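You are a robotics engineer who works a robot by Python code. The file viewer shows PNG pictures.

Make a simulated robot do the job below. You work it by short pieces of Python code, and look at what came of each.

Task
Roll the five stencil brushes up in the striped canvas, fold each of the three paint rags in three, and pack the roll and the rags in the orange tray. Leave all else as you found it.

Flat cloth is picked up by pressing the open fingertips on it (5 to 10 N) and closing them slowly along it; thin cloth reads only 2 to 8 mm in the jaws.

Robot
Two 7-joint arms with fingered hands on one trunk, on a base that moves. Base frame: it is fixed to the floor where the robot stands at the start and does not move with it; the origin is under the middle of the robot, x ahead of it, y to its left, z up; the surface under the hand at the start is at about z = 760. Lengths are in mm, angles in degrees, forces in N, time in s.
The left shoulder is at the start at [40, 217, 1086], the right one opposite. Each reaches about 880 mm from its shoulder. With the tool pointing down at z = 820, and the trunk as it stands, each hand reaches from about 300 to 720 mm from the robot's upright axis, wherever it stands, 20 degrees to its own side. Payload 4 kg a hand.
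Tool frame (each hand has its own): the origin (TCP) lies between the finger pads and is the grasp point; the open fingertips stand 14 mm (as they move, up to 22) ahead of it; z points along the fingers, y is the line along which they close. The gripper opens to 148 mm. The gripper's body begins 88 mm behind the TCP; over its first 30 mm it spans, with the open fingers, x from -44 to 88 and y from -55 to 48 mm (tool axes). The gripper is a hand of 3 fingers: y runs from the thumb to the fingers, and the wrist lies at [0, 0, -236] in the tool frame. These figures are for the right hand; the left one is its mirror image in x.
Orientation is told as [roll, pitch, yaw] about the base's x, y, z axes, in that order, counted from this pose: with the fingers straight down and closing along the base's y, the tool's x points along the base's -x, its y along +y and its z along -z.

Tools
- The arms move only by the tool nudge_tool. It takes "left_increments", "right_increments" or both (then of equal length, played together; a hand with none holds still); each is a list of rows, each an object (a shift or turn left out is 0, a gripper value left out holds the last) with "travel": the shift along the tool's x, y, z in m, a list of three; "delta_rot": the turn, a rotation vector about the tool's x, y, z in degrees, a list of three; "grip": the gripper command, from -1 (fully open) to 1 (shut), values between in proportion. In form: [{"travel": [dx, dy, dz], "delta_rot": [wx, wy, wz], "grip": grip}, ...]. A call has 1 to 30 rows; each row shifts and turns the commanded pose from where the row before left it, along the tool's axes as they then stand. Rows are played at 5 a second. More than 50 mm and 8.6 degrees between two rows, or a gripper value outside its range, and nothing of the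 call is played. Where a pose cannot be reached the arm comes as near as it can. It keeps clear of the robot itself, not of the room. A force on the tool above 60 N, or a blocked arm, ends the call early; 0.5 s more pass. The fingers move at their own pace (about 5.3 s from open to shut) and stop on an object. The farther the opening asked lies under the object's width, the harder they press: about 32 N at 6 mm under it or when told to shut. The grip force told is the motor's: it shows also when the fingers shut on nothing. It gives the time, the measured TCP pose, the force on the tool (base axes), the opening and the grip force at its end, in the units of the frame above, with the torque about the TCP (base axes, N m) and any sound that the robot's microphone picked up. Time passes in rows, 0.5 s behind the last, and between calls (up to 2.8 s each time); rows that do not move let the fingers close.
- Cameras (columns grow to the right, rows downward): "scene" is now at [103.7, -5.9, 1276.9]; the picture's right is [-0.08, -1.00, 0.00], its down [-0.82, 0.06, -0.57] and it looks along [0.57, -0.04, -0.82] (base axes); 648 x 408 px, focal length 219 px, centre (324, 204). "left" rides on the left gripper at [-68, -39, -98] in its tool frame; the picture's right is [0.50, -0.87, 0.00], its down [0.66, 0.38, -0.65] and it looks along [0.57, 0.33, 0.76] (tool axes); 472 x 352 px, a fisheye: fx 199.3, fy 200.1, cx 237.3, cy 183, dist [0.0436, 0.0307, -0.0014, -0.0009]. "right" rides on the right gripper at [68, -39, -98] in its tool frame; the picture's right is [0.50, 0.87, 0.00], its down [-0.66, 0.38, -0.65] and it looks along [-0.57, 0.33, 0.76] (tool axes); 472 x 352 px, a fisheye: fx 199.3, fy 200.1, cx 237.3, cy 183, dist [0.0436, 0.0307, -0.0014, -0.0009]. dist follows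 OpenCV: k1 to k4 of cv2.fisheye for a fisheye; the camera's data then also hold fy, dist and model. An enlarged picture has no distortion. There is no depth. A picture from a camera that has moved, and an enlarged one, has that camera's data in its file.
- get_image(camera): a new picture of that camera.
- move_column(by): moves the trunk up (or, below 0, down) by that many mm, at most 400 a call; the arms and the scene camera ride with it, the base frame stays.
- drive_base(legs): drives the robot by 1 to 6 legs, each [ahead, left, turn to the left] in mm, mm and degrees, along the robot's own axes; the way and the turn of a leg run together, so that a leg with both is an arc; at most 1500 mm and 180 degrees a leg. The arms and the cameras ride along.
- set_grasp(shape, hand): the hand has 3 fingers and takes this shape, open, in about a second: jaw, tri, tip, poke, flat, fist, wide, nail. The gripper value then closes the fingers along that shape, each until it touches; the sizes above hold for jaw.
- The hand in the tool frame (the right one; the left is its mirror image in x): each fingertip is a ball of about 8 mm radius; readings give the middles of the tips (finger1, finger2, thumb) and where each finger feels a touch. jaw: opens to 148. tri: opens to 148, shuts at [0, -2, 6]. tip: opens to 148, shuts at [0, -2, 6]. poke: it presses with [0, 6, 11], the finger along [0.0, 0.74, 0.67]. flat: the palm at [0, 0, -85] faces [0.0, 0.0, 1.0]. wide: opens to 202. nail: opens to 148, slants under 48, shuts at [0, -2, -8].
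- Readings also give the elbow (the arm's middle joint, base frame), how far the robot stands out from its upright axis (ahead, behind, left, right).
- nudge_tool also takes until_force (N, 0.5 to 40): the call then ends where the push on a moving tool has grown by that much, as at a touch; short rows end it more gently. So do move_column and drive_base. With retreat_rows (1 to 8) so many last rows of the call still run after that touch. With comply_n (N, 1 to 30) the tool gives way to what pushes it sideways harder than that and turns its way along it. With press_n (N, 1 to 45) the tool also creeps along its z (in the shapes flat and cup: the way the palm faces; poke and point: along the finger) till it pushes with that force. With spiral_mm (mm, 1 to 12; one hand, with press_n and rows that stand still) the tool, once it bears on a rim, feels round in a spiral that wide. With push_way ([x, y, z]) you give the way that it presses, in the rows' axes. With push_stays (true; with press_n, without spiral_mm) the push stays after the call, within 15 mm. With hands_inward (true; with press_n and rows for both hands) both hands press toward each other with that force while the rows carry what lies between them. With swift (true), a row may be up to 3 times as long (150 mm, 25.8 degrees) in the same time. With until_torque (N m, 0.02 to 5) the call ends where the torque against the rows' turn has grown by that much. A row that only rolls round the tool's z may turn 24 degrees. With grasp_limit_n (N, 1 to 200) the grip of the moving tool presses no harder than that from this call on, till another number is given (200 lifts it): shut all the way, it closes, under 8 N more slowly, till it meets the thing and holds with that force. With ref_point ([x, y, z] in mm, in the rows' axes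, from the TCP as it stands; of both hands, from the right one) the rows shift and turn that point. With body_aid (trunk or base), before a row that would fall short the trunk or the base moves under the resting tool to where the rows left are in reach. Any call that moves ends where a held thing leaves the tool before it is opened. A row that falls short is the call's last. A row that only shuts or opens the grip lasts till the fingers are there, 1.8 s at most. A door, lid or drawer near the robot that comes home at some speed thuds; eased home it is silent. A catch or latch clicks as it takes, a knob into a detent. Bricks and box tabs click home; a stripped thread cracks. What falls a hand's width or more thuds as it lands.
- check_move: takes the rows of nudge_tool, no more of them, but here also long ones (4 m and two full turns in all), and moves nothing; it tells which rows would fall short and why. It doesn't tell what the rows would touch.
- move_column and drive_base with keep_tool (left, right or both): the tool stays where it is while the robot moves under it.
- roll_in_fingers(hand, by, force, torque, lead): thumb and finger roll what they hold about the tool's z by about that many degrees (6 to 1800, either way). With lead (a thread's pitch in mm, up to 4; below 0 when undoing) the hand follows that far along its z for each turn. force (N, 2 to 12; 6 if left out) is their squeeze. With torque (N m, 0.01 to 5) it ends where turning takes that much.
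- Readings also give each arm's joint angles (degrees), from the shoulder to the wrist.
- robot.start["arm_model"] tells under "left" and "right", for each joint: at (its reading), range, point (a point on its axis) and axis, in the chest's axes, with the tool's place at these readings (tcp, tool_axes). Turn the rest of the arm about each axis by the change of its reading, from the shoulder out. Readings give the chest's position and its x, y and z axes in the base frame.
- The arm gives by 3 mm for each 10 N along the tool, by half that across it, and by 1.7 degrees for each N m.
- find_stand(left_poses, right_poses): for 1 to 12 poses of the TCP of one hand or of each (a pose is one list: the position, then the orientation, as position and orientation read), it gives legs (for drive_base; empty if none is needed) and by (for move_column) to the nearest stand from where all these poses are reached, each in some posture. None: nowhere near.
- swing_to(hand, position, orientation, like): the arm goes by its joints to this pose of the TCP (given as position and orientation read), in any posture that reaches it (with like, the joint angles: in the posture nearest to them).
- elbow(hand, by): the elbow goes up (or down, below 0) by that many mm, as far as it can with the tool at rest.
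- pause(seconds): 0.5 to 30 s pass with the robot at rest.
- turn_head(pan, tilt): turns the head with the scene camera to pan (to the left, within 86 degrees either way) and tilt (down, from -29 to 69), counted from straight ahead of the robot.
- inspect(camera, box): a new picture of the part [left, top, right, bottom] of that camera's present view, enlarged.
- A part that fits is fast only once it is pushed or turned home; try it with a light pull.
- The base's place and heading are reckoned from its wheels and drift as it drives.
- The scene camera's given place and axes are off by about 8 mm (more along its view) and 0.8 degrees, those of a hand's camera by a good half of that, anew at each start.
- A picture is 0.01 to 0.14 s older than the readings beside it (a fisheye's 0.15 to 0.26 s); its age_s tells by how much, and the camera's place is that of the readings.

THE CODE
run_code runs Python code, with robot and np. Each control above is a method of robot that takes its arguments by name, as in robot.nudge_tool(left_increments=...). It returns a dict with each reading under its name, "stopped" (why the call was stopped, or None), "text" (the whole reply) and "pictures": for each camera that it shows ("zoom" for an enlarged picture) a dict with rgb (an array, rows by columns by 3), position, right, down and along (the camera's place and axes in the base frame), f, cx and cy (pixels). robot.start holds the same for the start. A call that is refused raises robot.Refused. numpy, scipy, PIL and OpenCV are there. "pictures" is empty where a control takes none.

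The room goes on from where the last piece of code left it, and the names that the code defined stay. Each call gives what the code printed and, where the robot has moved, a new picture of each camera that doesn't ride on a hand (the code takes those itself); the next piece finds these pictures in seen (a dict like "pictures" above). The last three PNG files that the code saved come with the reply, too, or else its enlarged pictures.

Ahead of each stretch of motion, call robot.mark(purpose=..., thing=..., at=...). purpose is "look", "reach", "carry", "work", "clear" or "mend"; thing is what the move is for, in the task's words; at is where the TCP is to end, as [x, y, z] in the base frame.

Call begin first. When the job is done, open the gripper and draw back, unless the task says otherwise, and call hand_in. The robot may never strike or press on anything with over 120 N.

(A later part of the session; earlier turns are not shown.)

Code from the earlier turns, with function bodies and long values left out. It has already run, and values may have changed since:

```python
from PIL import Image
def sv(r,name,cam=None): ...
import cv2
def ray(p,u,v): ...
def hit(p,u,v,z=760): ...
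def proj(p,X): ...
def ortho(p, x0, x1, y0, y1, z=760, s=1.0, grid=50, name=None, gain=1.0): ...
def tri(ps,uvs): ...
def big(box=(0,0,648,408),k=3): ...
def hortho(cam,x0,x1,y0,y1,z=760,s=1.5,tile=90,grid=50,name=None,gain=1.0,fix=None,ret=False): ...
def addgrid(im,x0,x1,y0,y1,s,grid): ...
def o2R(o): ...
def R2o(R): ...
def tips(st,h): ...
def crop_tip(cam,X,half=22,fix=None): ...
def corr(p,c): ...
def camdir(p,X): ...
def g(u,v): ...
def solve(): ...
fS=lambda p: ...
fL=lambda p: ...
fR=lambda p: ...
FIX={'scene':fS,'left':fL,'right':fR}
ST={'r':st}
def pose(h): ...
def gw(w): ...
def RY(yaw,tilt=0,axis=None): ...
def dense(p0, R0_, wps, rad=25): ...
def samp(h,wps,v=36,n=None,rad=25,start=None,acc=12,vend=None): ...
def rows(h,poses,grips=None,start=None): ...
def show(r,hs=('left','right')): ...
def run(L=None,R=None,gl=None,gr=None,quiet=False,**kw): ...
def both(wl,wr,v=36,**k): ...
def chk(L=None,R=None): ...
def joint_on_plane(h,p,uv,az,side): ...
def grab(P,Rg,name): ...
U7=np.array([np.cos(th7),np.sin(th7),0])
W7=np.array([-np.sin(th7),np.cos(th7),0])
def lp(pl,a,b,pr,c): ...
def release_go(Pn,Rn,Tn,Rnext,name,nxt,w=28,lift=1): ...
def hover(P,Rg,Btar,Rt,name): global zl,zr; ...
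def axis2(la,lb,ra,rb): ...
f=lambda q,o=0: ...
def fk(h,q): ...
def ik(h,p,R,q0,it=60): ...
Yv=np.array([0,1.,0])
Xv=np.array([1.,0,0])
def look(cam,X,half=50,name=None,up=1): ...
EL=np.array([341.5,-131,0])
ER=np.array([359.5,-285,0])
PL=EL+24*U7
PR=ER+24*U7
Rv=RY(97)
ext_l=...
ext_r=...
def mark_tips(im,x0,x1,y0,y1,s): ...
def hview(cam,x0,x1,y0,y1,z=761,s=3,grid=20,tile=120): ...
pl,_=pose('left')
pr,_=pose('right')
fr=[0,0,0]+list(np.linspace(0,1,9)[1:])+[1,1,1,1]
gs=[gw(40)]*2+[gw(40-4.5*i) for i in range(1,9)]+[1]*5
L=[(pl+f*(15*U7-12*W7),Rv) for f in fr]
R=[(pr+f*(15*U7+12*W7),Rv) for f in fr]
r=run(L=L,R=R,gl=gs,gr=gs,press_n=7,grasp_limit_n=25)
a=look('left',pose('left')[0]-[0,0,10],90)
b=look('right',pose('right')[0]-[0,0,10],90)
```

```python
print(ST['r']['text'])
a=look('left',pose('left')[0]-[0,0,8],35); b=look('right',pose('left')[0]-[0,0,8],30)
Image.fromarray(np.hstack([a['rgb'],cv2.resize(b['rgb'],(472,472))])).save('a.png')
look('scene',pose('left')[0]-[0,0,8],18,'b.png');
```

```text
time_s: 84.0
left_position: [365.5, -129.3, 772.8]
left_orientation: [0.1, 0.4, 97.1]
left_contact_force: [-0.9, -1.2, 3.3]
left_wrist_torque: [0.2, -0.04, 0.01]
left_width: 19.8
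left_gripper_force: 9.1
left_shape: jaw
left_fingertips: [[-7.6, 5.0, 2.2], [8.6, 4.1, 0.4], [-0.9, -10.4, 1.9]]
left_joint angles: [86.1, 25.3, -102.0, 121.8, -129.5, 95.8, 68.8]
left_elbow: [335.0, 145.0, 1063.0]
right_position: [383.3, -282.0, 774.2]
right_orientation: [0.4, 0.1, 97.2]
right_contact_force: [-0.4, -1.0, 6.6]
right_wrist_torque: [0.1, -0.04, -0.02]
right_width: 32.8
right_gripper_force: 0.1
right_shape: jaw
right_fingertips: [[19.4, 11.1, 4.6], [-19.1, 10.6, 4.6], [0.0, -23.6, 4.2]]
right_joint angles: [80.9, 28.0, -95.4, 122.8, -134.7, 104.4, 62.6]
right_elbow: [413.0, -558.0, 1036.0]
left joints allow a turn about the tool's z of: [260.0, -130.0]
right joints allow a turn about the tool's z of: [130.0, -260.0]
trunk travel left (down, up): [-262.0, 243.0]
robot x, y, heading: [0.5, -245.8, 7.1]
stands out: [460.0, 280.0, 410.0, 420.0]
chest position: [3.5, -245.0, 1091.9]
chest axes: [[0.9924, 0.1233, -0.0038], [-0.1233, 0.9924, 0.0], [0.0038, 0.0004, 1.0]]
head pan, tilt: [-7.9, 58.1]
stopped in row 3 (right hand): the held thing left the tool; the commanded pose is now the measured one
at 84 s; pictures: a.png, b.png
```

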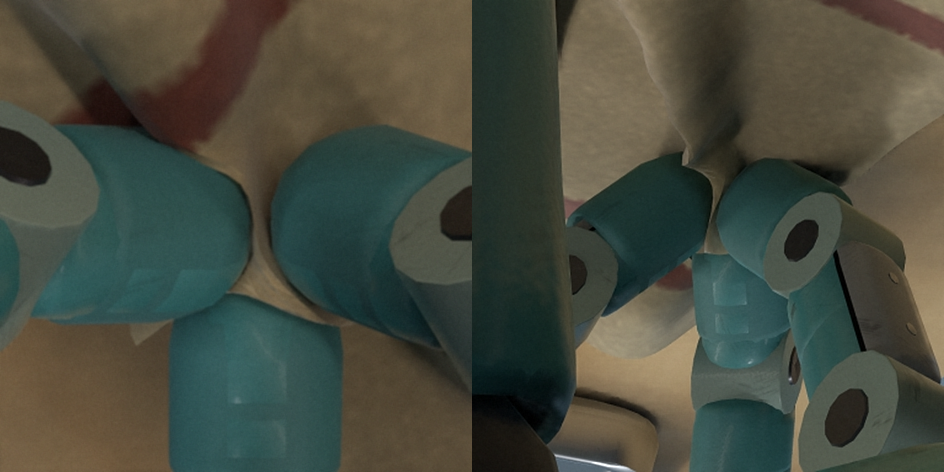

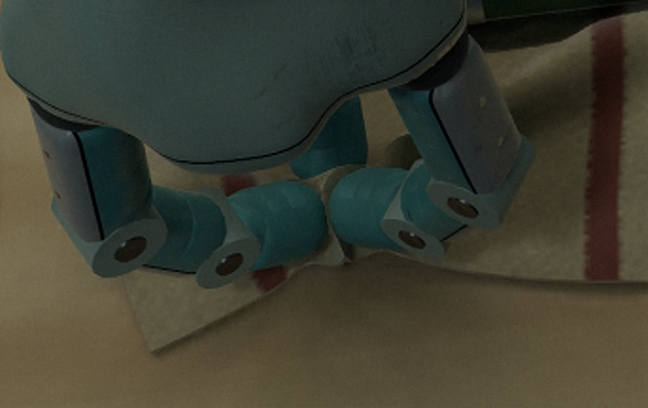

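```python
pl,_=pose('left');pr,_=pose('right')
fr=[0,0.2,0.4,0.6,0.8,1,1,1,1]
L=[(pl,Rv) for f in fr]; R=[(pr+f*(4*U7+10*W7),Rv) for f in fr]
r=run(L=L,R=R,gl=1,gr=1,press_n=7,grasp_limit_n=25)
a=look('left',pose('left')[0]-[0,0,8],45); b=look('right',pose('right')[0]-[0,0,8],45)
Image.fromarray(np.hstack([a['rgb'],b['rgb']])).save('a.png')
look('scene',[400,-200,770],45,'b.png');
```

```text
left [366.2, -129.4, 773.5] [-0.1, -0.1, 97.2] F [-0.9, 0.1, 7.3] w 14.6 gf 24.5 tips [[-7.0, 6.2, 2.1], [6.7, 4.2, 1.2], [0.1, -8.9, 3.1]]
right [385.1, -272.4, 776.8] [0.1, 0.0, 97.3] F [-1.8, -0.8, 7.2] w 34.0 gf 0.1 tips [[22.8, 12.2, 7.2], [-24.7, 12.4, 6.7], [-0.6, -26.6, 5.8]]
 t 86.7 stopped None {'left_mean force': [-0.64, 0.05, 6.81], 'right_mean force': [-1.07, -2.45, 8.81], "left joints allow a turn about the tool's z of": [260.0, -130.0], "right joints allow a turn about the tool's z of": [130.0, -260.0]}
at 89 s; pictures: scene, a.png, b.png
```

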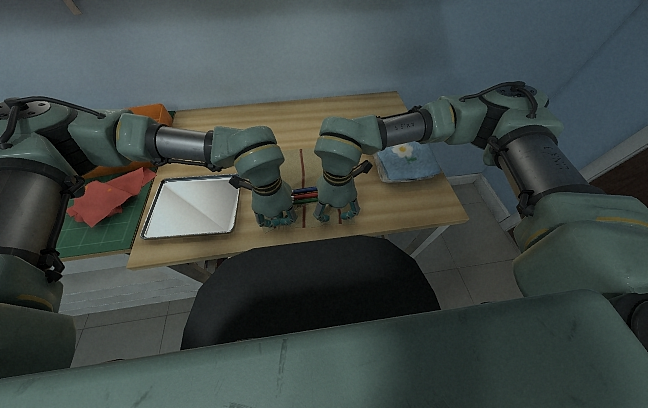

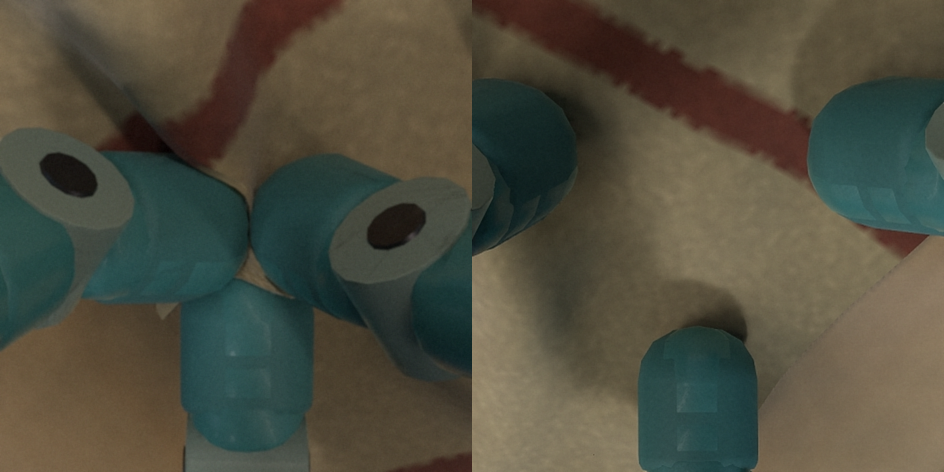

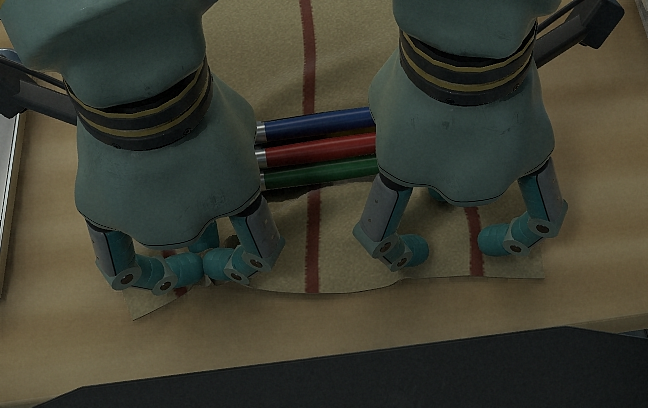

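```python
r=robot.nudge_tool(right_increments=[{'grip':1},{'grip':1}],grasp_limit_n=25); ST['r']=r; show(r)
a=look('left',pose('left')[0]-[0,0,8],45); b=look('right',pose('right')[0]-[0,0,8],45)
Image.fromarray(np.hstack([a['rgb'],b['rgb']])).save('a.png')
look('scene',[400,-200,770],45,'b.png');
```

```text
left [366.2, -129.4, 773.5] [-0.1, -0.1, 97.2] F [-0.9, -0.1, 7.5] w 14.6 gf 24.8 tips [[-7.0, 6.2, 2.1], [6.7, 4.2, 1.2], [0.1, -8.9, 3.1]]
right [386.3, -271.7, 776.0] [-0.1, -0.1, 97.2] F [-0.4, 0.0, 4.2] w 34.4 gf 0.0 tips [[22.3, 12.7, 5.8], [-22.1, 12.8, 5.9], [-0.6, -26.6, 5.8]]
 t 89.2 stopped None {'left_mean force': [-0.9, -0.14, 7.23], 'right_mean force': [-0.76, 0.38, 4.54], "right joints allow a turn about the tool's z of": [130.0, -260.0]}
at 89 s; pictures: scene, a.png, b.png
```

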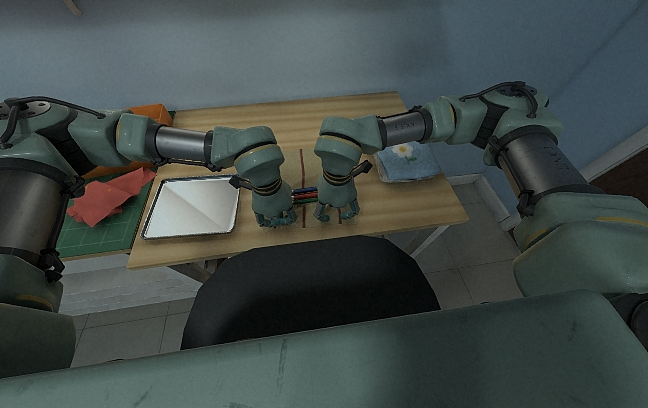

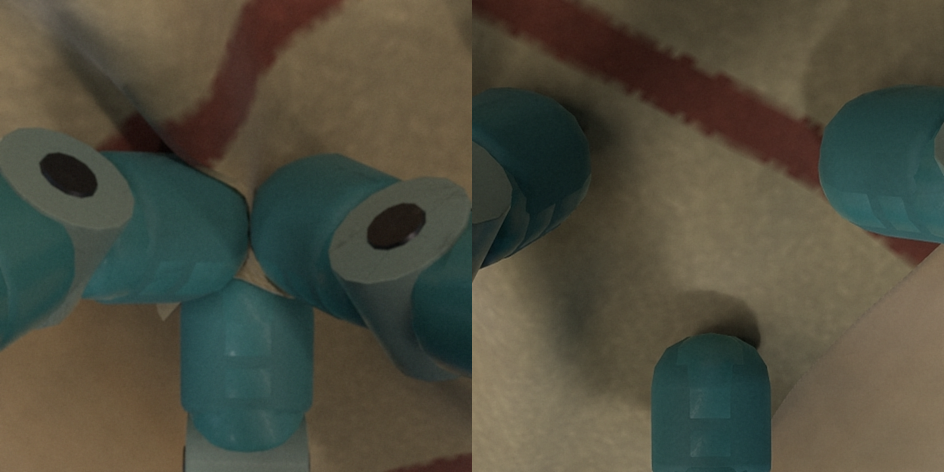

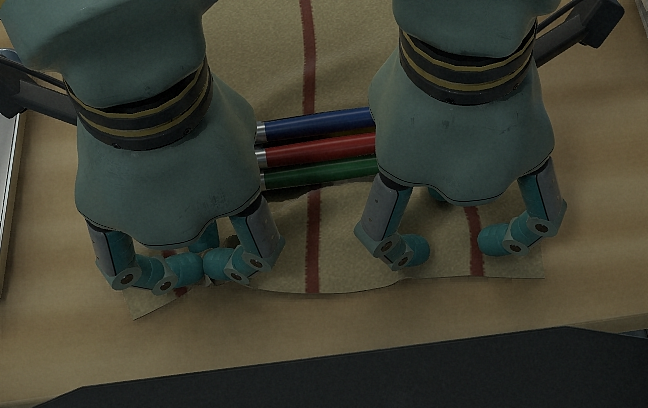

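```python
r=robot.nudge_tool(right_increments=[{'grip':gw(30)},{'grip':gw(24)},{'grip':gw(18)},{'grip':gw(12)}]+[{'grip':1}]*4,grasp_limit_n=200,press_n=7); ST['r']=r; show(r)
a=look('left',pose('left')[0]-[0,0,8],45); b=look('right',pose('right')[0]-[0,0,8],45)
Image.fromarray(np.hstack([a['rgb'],b['rgb']])).save('a.png')
look('scene',[400,-200,770],45,'b.png');
```

```text
left [366.2, -129.4, 773.4] [-0.1, -0.1, 97.2] F [-1.1, -0.3, 7.1] w 14.6 gf 24.6 tips [[-7.0, 6.2, 2.1], [6.7, 4.2, 1.2], [0.1, -8.9, 3.1]]
right [385.7, -271.6, 775.5] [-0.1, -0.1, 97.3] F [-0.9, -0.2, 7.2] w 36.2 gf 0.0 tips [[22.8, 13.3, 6.0], [-22.1, 12.8, 5.9], [-0.1, -25.4, 6.5]]
 t 115.1 stopped None {'left_mean force': [-0.87, -0.11, 7.18], 'right_mean force': [-0.57, -0.27, 6.91], "right joints allow a turn about the tool's z of": [130.0, -260.0]}
at 116 s; pictures: scene, a.png, b.png
```

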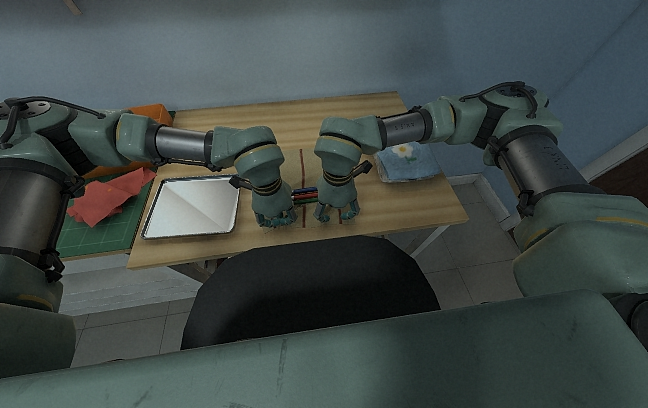

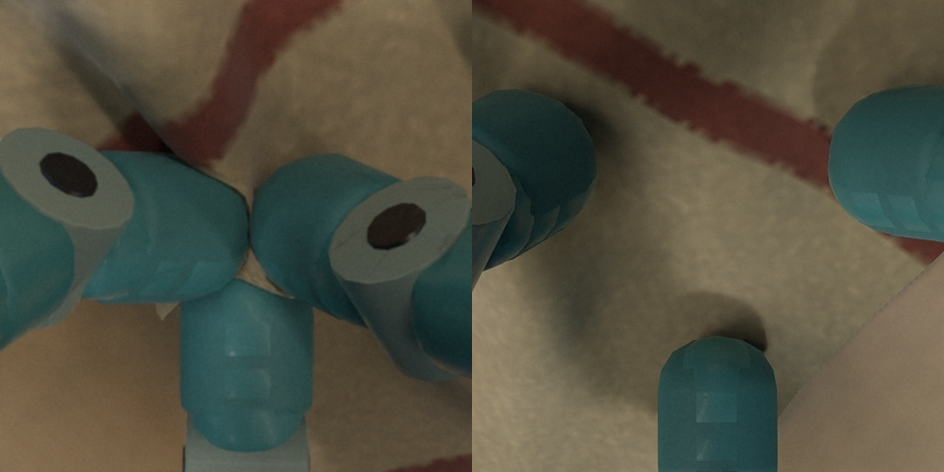

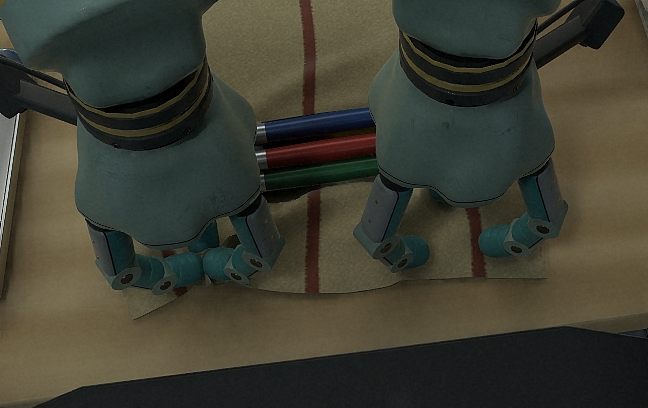

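```python
robot.mark(purpose='mend',thing='striped canvas near edge',at=[386,-272,776])
pr,_=pose('right')
r=run(R=[(pr+[0,0,3],Rv),(pr+[0,0,5],Rv),(pr+[1,0,5],Rv),(pr+[1,0,4],Rv)],gr=gw(44))
pr,_=pose('right')
r=run(R=[(pr+[0,0,-2],Rv),(pr+[0,0,-3],Rv)],press_n=5)
r=robot.nudge_tool(right_increments=[{'grip':1}]*2,grasp_limit_n=25); ST['r']=r; show(r)
b=look('right',pose('right')[0]-[0,0,8],45,'a.png')
look('scene',[400,-200,770],45,'b.png');
```

```text
right [386.8, -272.1, 775.9] [0.1, 0.0, 96.7] F [-1.4, -1.1, -0.5] w 34.8 gf 0.1 tips [[11.5, 6.5, 0.0], [-10.9, 7.4, -0.8], [0.4, -16.8, 1.4]]
 t 117.2 stopped None {"right joints allow a turn about the tool's z of": [130.0, -260.0]}
right [387.0, -271.6, 775.1] [0.1, 0.0, 96.7] F [-1.5, -3.4, 13.7] w 44.8 gf 0.1 tips [[25.9, 15.1, 4.5], [-25.0, 15.0, 5.3], [0.5, -29.7, 6.3]]
 t 118.5 stopped None {"right joints allow a turn about the tool's z of": [130.0, -260.0]}
left [366.2, -129.5, 773.4] [-0.1, -0.1, 97.2] F [-1.3, -0.5, 7.1] w 14.6 gf 25.5 tips [[-7.0, 6.2, 2.1], [6.7, 4.2, 1.2], [0.1, -8.9, 3.1]]
right [388.8, -270.3, 774.0] [-0.3, -0.1, 96.8] F [2.1, 0.1, 9.6] w 7.2 gf 25.1 tips [[6.1, 8.3, 4.0], [-9.4, 5.6, 1.0], [-0.9, -4.8, 4.3]]
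 t 121.3 stopped None {'left_mean force': [-0.82, -0.45, 7.2], 'right_mean force': [0.01, 0.0, 12.23], "right joints allow a turn about the tool's z of": [130.0, -260.0]}
at 121 s; pictures: scene, a.png, b.png
```

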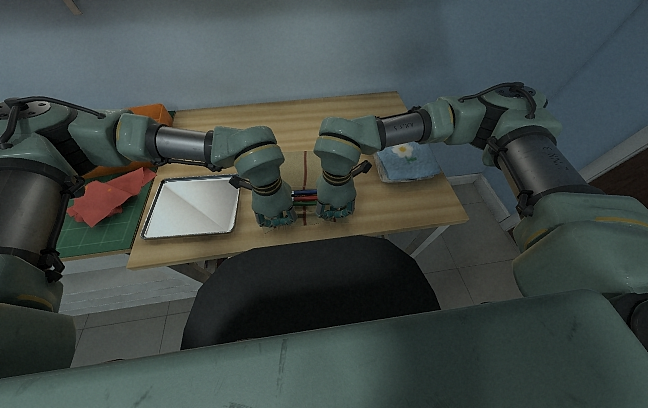

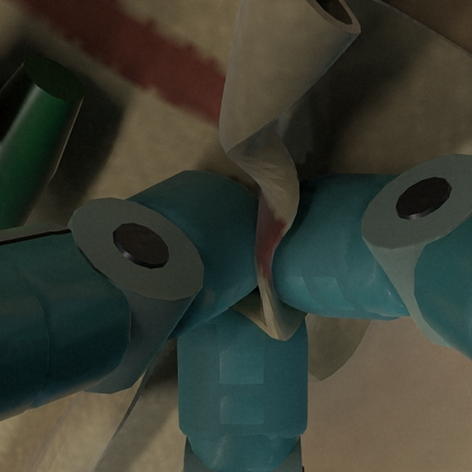

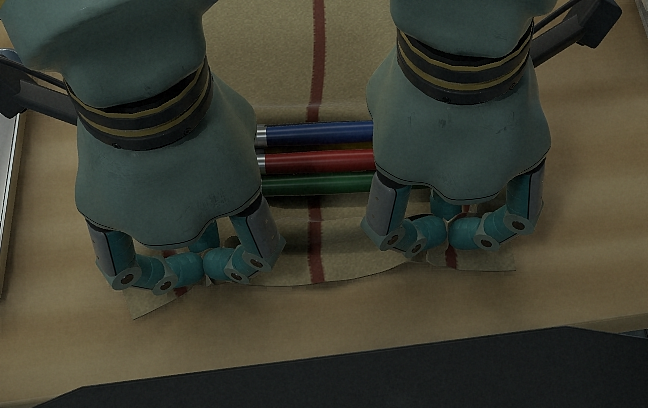

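```python
Bc=big((230,120,400,250),5); ortho(fS(Bc),320,700,-380,-20,z=772,s=2.2,grid=20,name='a.png',gain=1.6);
Image.fromarray(np.hstack([hview('left',380,520,-200,-60,z=770,s=4),hview('right',380,520,-340,-200,z=770,s=4)])).save('b.png')
a=robot.get_image(camera='left')['pictures']['left'];b=robot.get_image(camera='right')['pictures']['right']
Image.fromarray(np.hstack([a['rgb'],b['rgb']])).save('c.png')
```

```text
at 121 s; pictures: a.png, b.png, c.png
```

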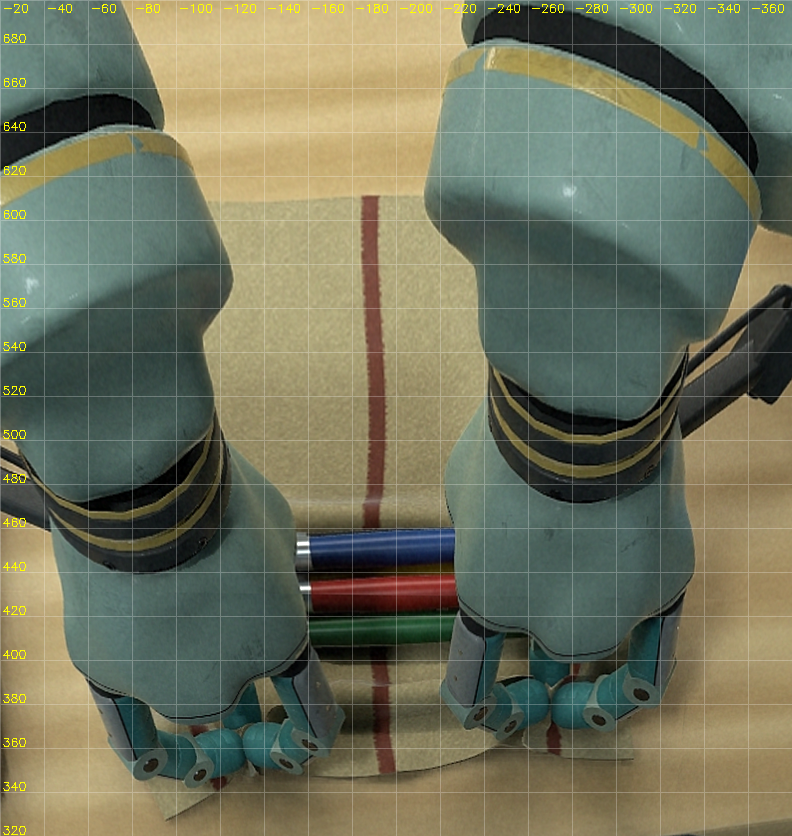

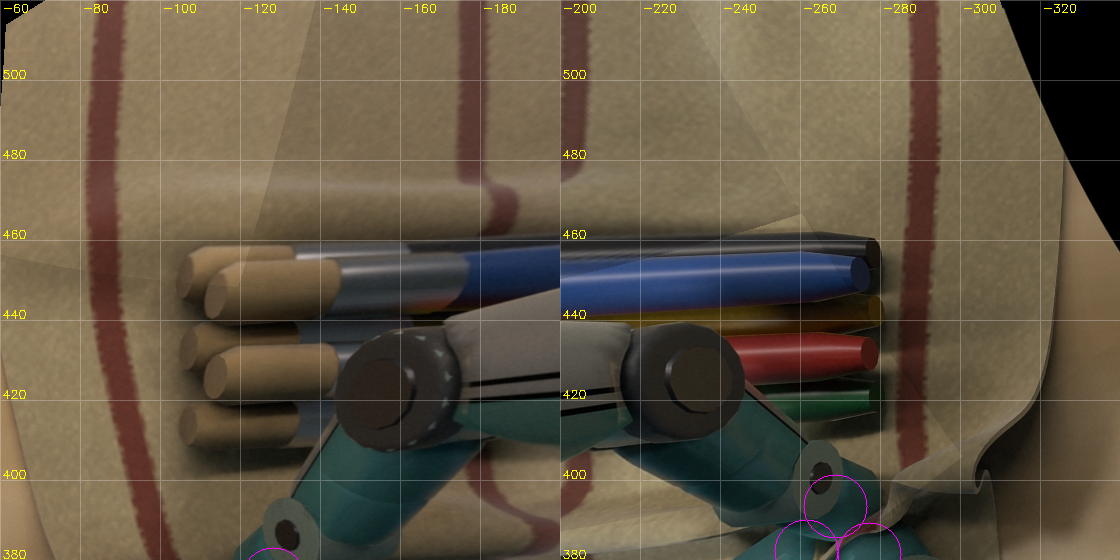

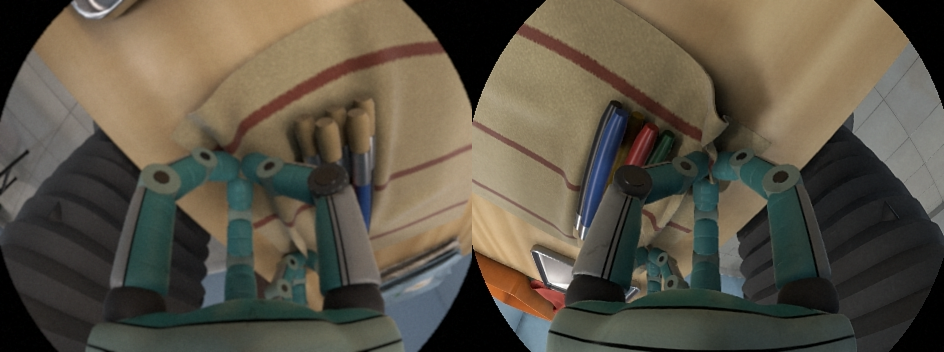

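```python
th2=np.radians(3); U2=np.array([np.cos(th2),np.sin(th2),0]); W2=np.array([-np.sin(th2),np.cos(th2),0])
robot.mark(purpose='work',thing='striped canvas',at=[455,-126,806])
wl=[([374,-129,795],RY(96,3,W2)),([402,-128,814],RY(95,10,W2)),([455,-126,808],RY(93,25,W2))]
wr=[([392,-269,790],RY(96,3,W2)),([410,-268,805],RY(95,10,W2)),([446,-266,806],RY(93,25,W2))]
L=samp('left',wl,n=14,v=10,acc=5,rad=15);R=samp('right',wr,n=14,v=10,acc=5,rad=15)
r=run(L=L,R=R,gl=1,gr=1)
def snap(X,half=55):
    a=robot.get_image(camera='left')['pictures']['left'];b=robot.get_image(camera='right')['pictures']['right']
    Image.fromarray(cv2.resize(np.hstack([a['rgb'],b['rgb']]),None,fx=1.5,fy=1.5,interpolation=cv2.INTER_CUBIC)).save('a.png')
    z=look('scene',X,half); Image.fromarray(np.clip(cv2.resize(z['rgb'],None,fx=1.5,fy=1.5,interpolation=cv2.INTER_CUBIC)*1.5,0,255).astype(np.uint8)).save('b.png')
snap([450,-195,775],45)
```

```text
left [455.2, -126.4, 805.2] [24.8, 0.2, 92.8] F [0.1, -2.2, 0.1] w 14.6 gf 25.5 tips [[-7.0, 6.2, 2.1], [6.7, 4.2, 1.2], [0.1, -8.9, 3.1]]
right [444.2, -267.5, 801.1] [25.2, 0.1, 93.2] F [-1.0, 0.3, -1.8] w 7.0 gf 25.0 tips [[6.1, 8.3, 4.0], [-9.4, 5.6, 1.0], [-0.9, -4.8, 4.3]]
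 t 124.6 stopped None {"left joints allow a turn about the tool's z of": [190.0, -160.0], "right joints allow a turn about the tool's z of": [170.0, -200.0]}
at 128 s; pictures: scene, a.png, b.png
```

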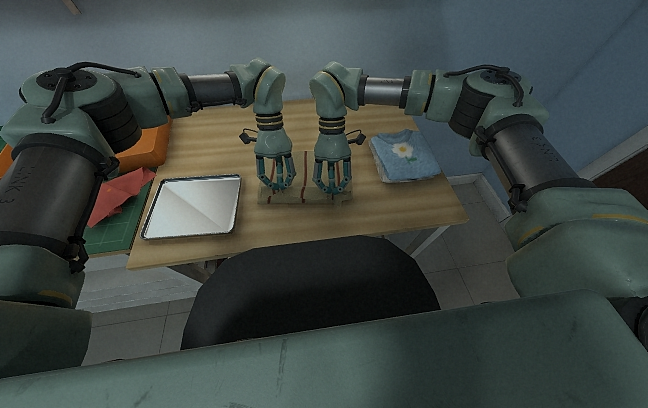

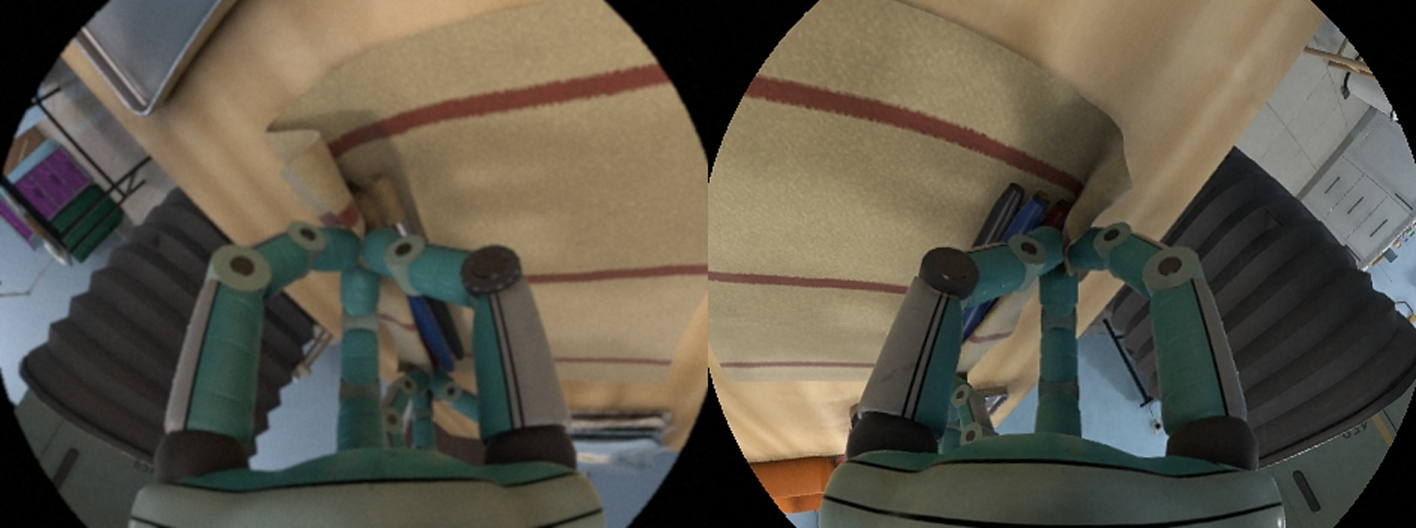

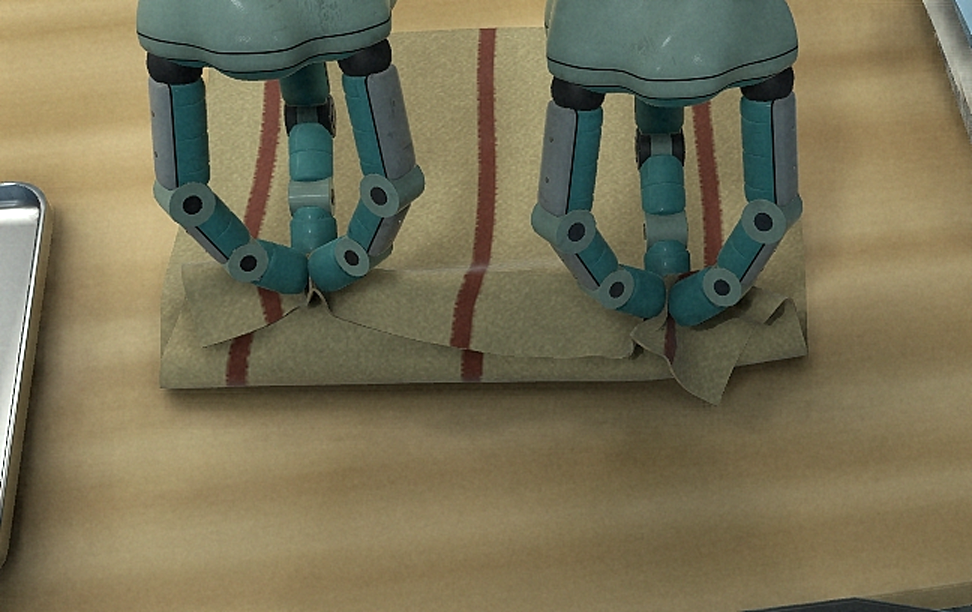

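```python
a=look('left',[440,-110,775],50); b=look('right',[445,-280,775],50)
Image.fromarray(cv2.resize(np.hstack([a['rgb'],b['rgb']]),None,fx=1.5,fy=1.5,interpolation=cv2.INTER_CUBIC)).save('a.png')
Image.fromarray(np.hstack([hview('left',380,520,-200,-40,z=770,s=4),hview('right',380,520,-360,-200,z=770,s=4)])).save('b.png')
```

```text
at 141 s; pictures: a.png, b.png
```

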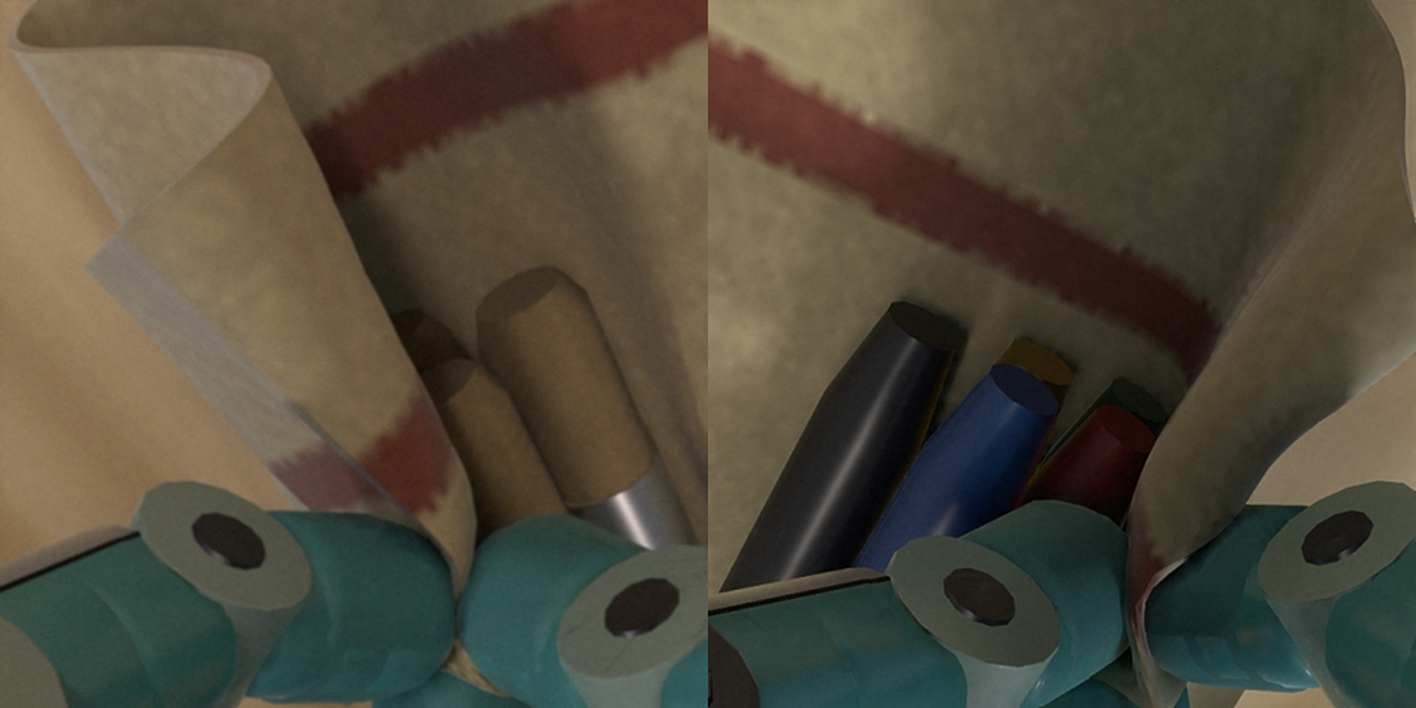

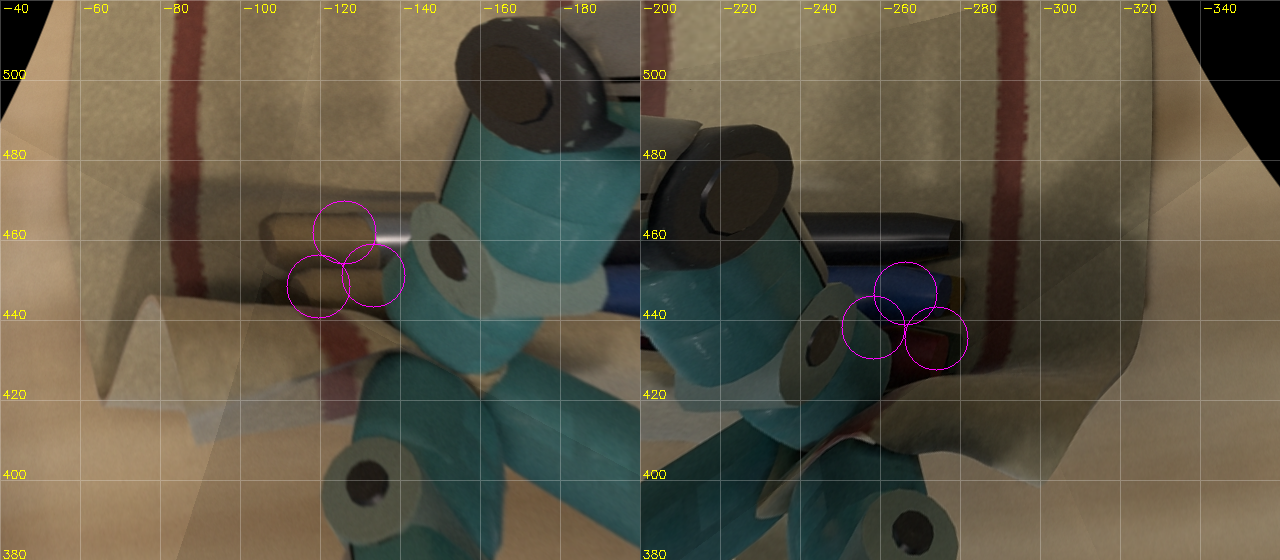

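```python
U0=Xv;W0=Yv
robot.mark(purpose='work',thing='striped canvas',at=[474,-127,799])
wl=[([466,-126,804],RY(92,33,W0)),([475,-126,798],RY(91,40,W0))]
wr=[([457,-268,802],RY(92,33,W0)),([468,-269,798],RY(91,40,W0))]
L=samp('left',wl,n=7,v=10,acc=5,rad=15);R=samp('right',wr,n=7,v=10,acc=5,rad=15)
chk(L=L,R=R)
r=run(L=L,R=R,gl=1,gr=1)
snap([460,-195,775],45)
```

```text
every row is in reach
left fingertips at the last pose, as now bent (base frame): [[469.0, -117.0, 799.0], [470.0, -132.0, 798.0], [479.0, -125.0, 789.0]]
right fingertips at the last pose, as now bent (base frame): [[460.0, -275.0, 800.0], [463.0, -260.0, 801.0], [469.0, -269.0, 792.0]]
left [474.2, -125.0, 797.1] [40.5, -0.7, 90.9] F [0.4, -4.2, 0.1] w 14.4 gf 25.1 tips [[-7.0, 6.2, 2.1], [6.7, 4.2, 1.2], [0.1, -8.9, 3.1]]
right [468.6, -269.1, 798.1] [39.9, -0.6, 90.7] F [-2.4, 1.4, -2.1] w 6.8 gf 25.1 tips [[6.1, 8.3, 4.0], [-9.4, 5.6, 1.0], [-0.9, -4.8, 4.3]]
 t 144.3 stopped None {'right_touch': [None, None, [-4.1, -3.6, 14.1]], "left joints allow a turn about the tool's z of": [150.0, -190.0], "right joints allow a turn about the tool's z of": [170.0, -170.0]}
at 147 s; pictures: scene, a.png, b.png
```

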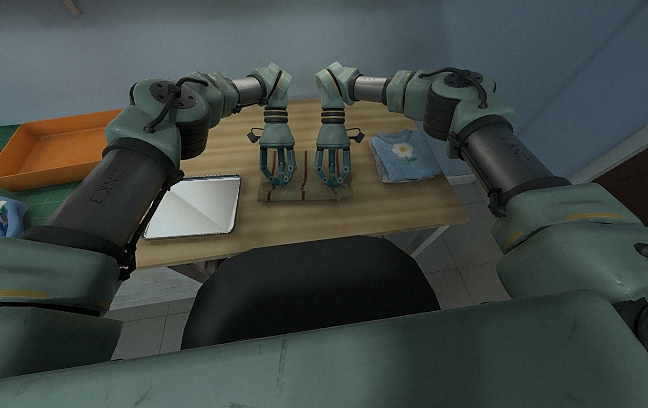

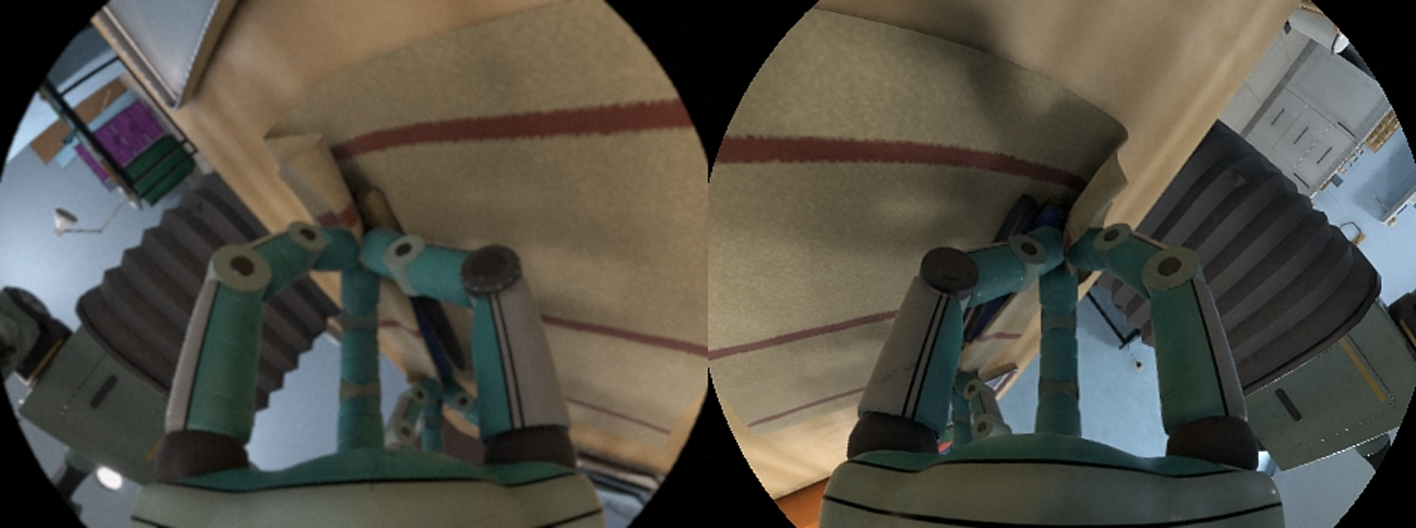

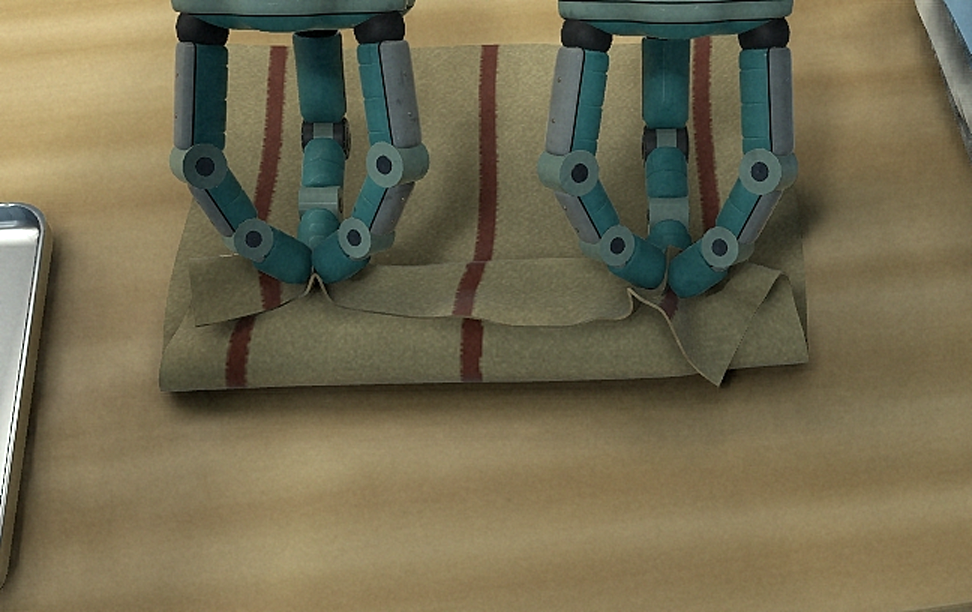

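```python
a=look('left',[460,-110,775],50); b=look('right',[465,-280,775],50)
Image.fromarray(cv2.resize(np.hstack([a['rgb'],b['rgb']]),None,fx=1.2,fy=1.2,interpolation=cv2.INTER_CUBIC)).save('a.png')
Image.fromarray(np.hstack([hview('left',400,520,-200,-40,z=770,s=4),hview('right',400,520,-360,-200,z=770,s=4)])).save('b.png')
```

```text
at 159 s; pictures: a.png, b.png
```

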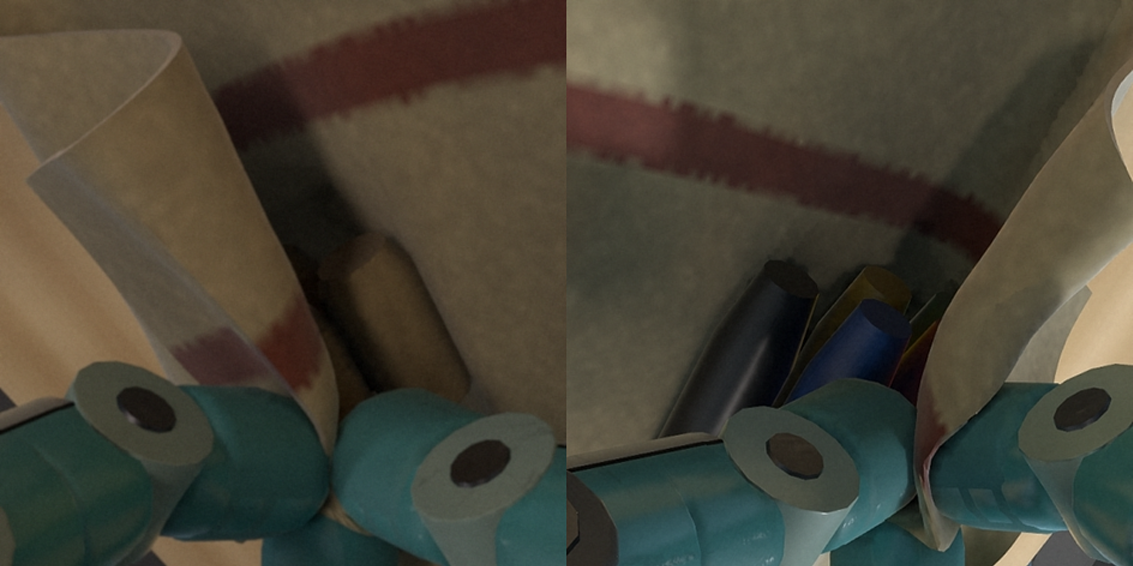

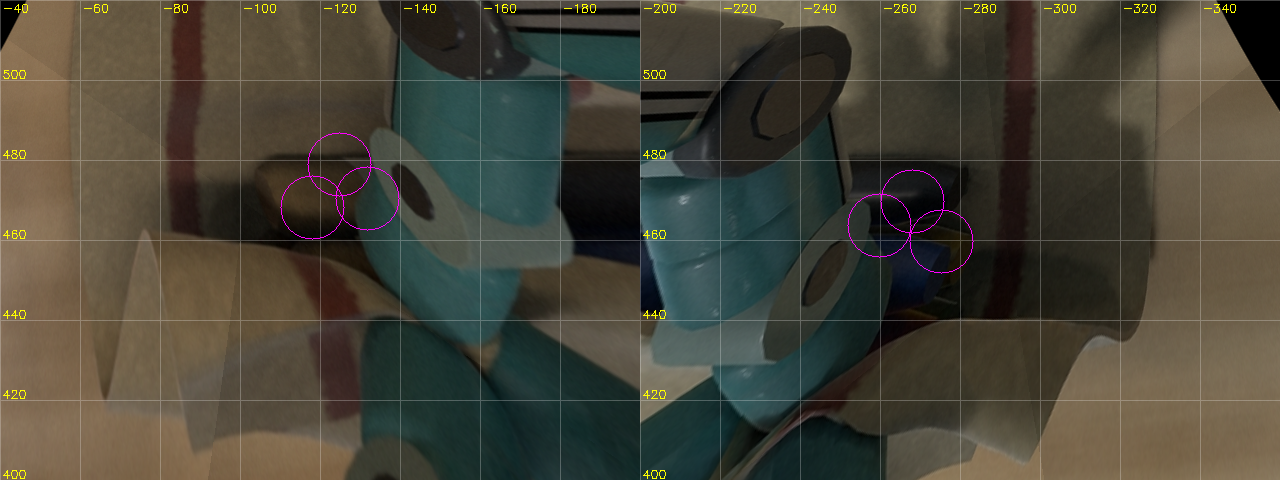

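```python
robot.mark(purpose='clear',thing='striped canvas',at=[505,-115,835])
pl,Rl=pose('left');pr,Rr=pose('right')
L=[(pl+[1,0,1],Rl),(pl+[3,0,3],Rl),(pl+[6,0,5],Rl),(pl+[10,0,7],Rl)];R=[(pr+[1,0,1],Rr),(pr+[3,0,3],Rr),(pr+[6,0,5],Rr),(pr+[10,0,7],Rr)]
L+=samp('left',[([505,-115,835],RY(91,15,W0))],n=7,start=L[-1],v=15,acc=8);R+=samp('right',[([505,-275,835],RY(91,15,W0))],n=7,start=R[-1],v=15,acc=8)
r=run(L=L,R=R,gl=gw(36),gr=gw(36))
snap([460,-195,775],45)
```

```text
left [504.7, -114.9, 835.2] [14.9, -0.5, 90.9] F [0.2, -1.0, -0.4] w 36.8 gf 0.0 tips [[-23.1, 12.1, 6.4], [23.0, 14.0, 6.4], [-0.9, -25.2, 5.3]]
right [504.4, -275.3, 834.4] [15.5, -0.2, 91.0] F [-0.7, 0.3, -1.5] w 36.8 gf 0.0 tips [[22.8, 13.4, 6.1], [-21.5, 12.9, 6.6], [-0.3, -26.1, 6.1]]
 t 162.8 stopped None {"left joints allow a turn about the tool's z of": [180.0, -160.0], "right joints allow a turn about the tool's z of": [170.0, -200.0]}
at 163 s; pictures: scene, a.png, b.png
```

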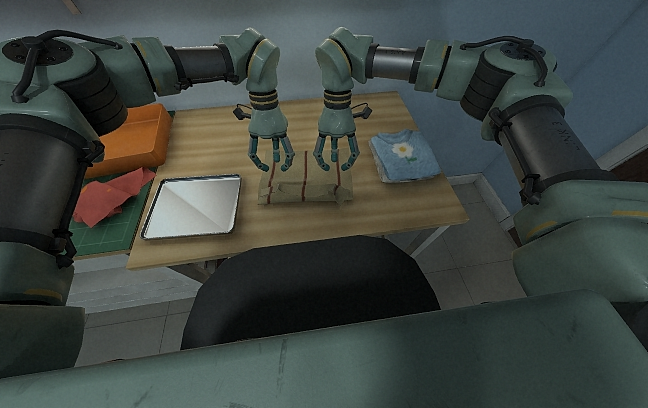

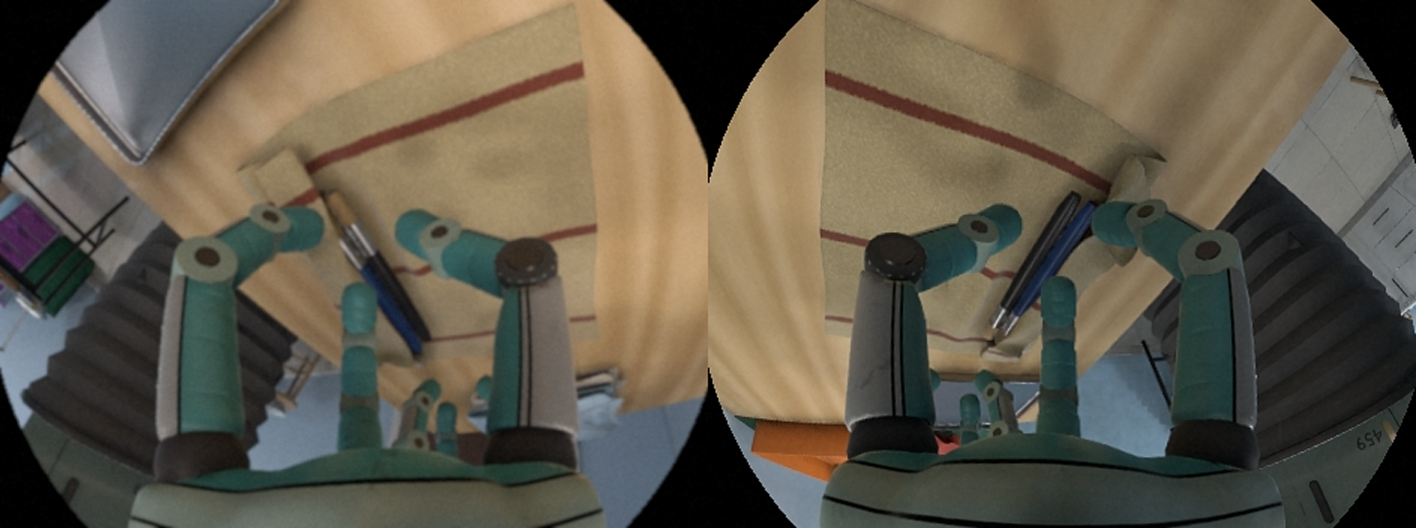

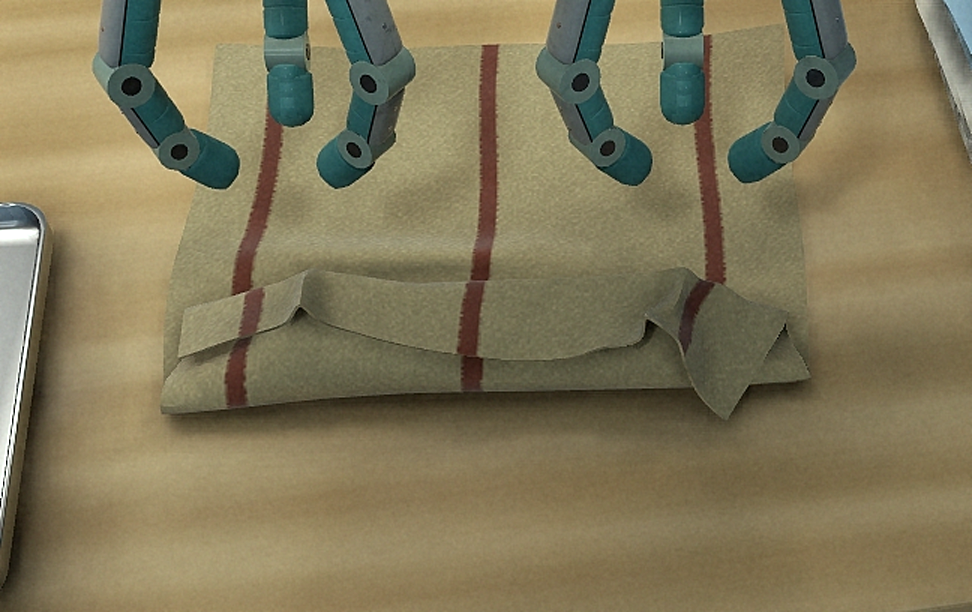

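```python
zs=look('scene',[460,-195,775],45)
for n,uv,zz in [('hem mid',(468,355),786),('crease mid',(474,283),792),('rear mid',(470,390),767),('hem L',(180,357),780),('crease L',(183,308),785),('rear L',(162,410),763),('peakL',(305,272),795),('peakR',(680,270),795),('cornerR',(727,419),775),('rear R',(808,378),763),('far L',(217,44),761),('far M',(490,45),761),('far R',(785,25),761)]:
    print(n,hit(zs,uv[0]/1.5,uv[1]/1.5,zz).round())
a=look('left',[445,-120,778],55); b=look('right',[445,-280,778],55)
Image.fromarray(cv2.resize(np.hstack([a['rgb'],b['rgb']]),None,fx=1.5,fy=1.5,interpolation=cv2.INTER_CUBIC)).save('a.png')
Image.fromarray(np.hstack([hview('left',380,520,-200,-40,z=770,s=4),hview('right',380,520,-360,-200,z=770,s=4)])).save('b.png')
```

```text
hem mid [ 430. -189.  786.]
crease mid [ 460. -190.  792.]
rear mid [ 425. -188.  767.]
hem L [434. -73. 780.]
crease L [454. -73. 785.]
rear L [420. -64. 763.]
peakL [ 464. -123.  795.]
peakR [ 463. -273.  795.]
cornerR [ 405. -290.  775.]
rear R [ 432. -325.  763.]
far L [626. -59. 761.]
far M [ 624. -189.  761.]
far R [ 635. -331.  761.]
at 163 s; pictures: a.png, b.png
```

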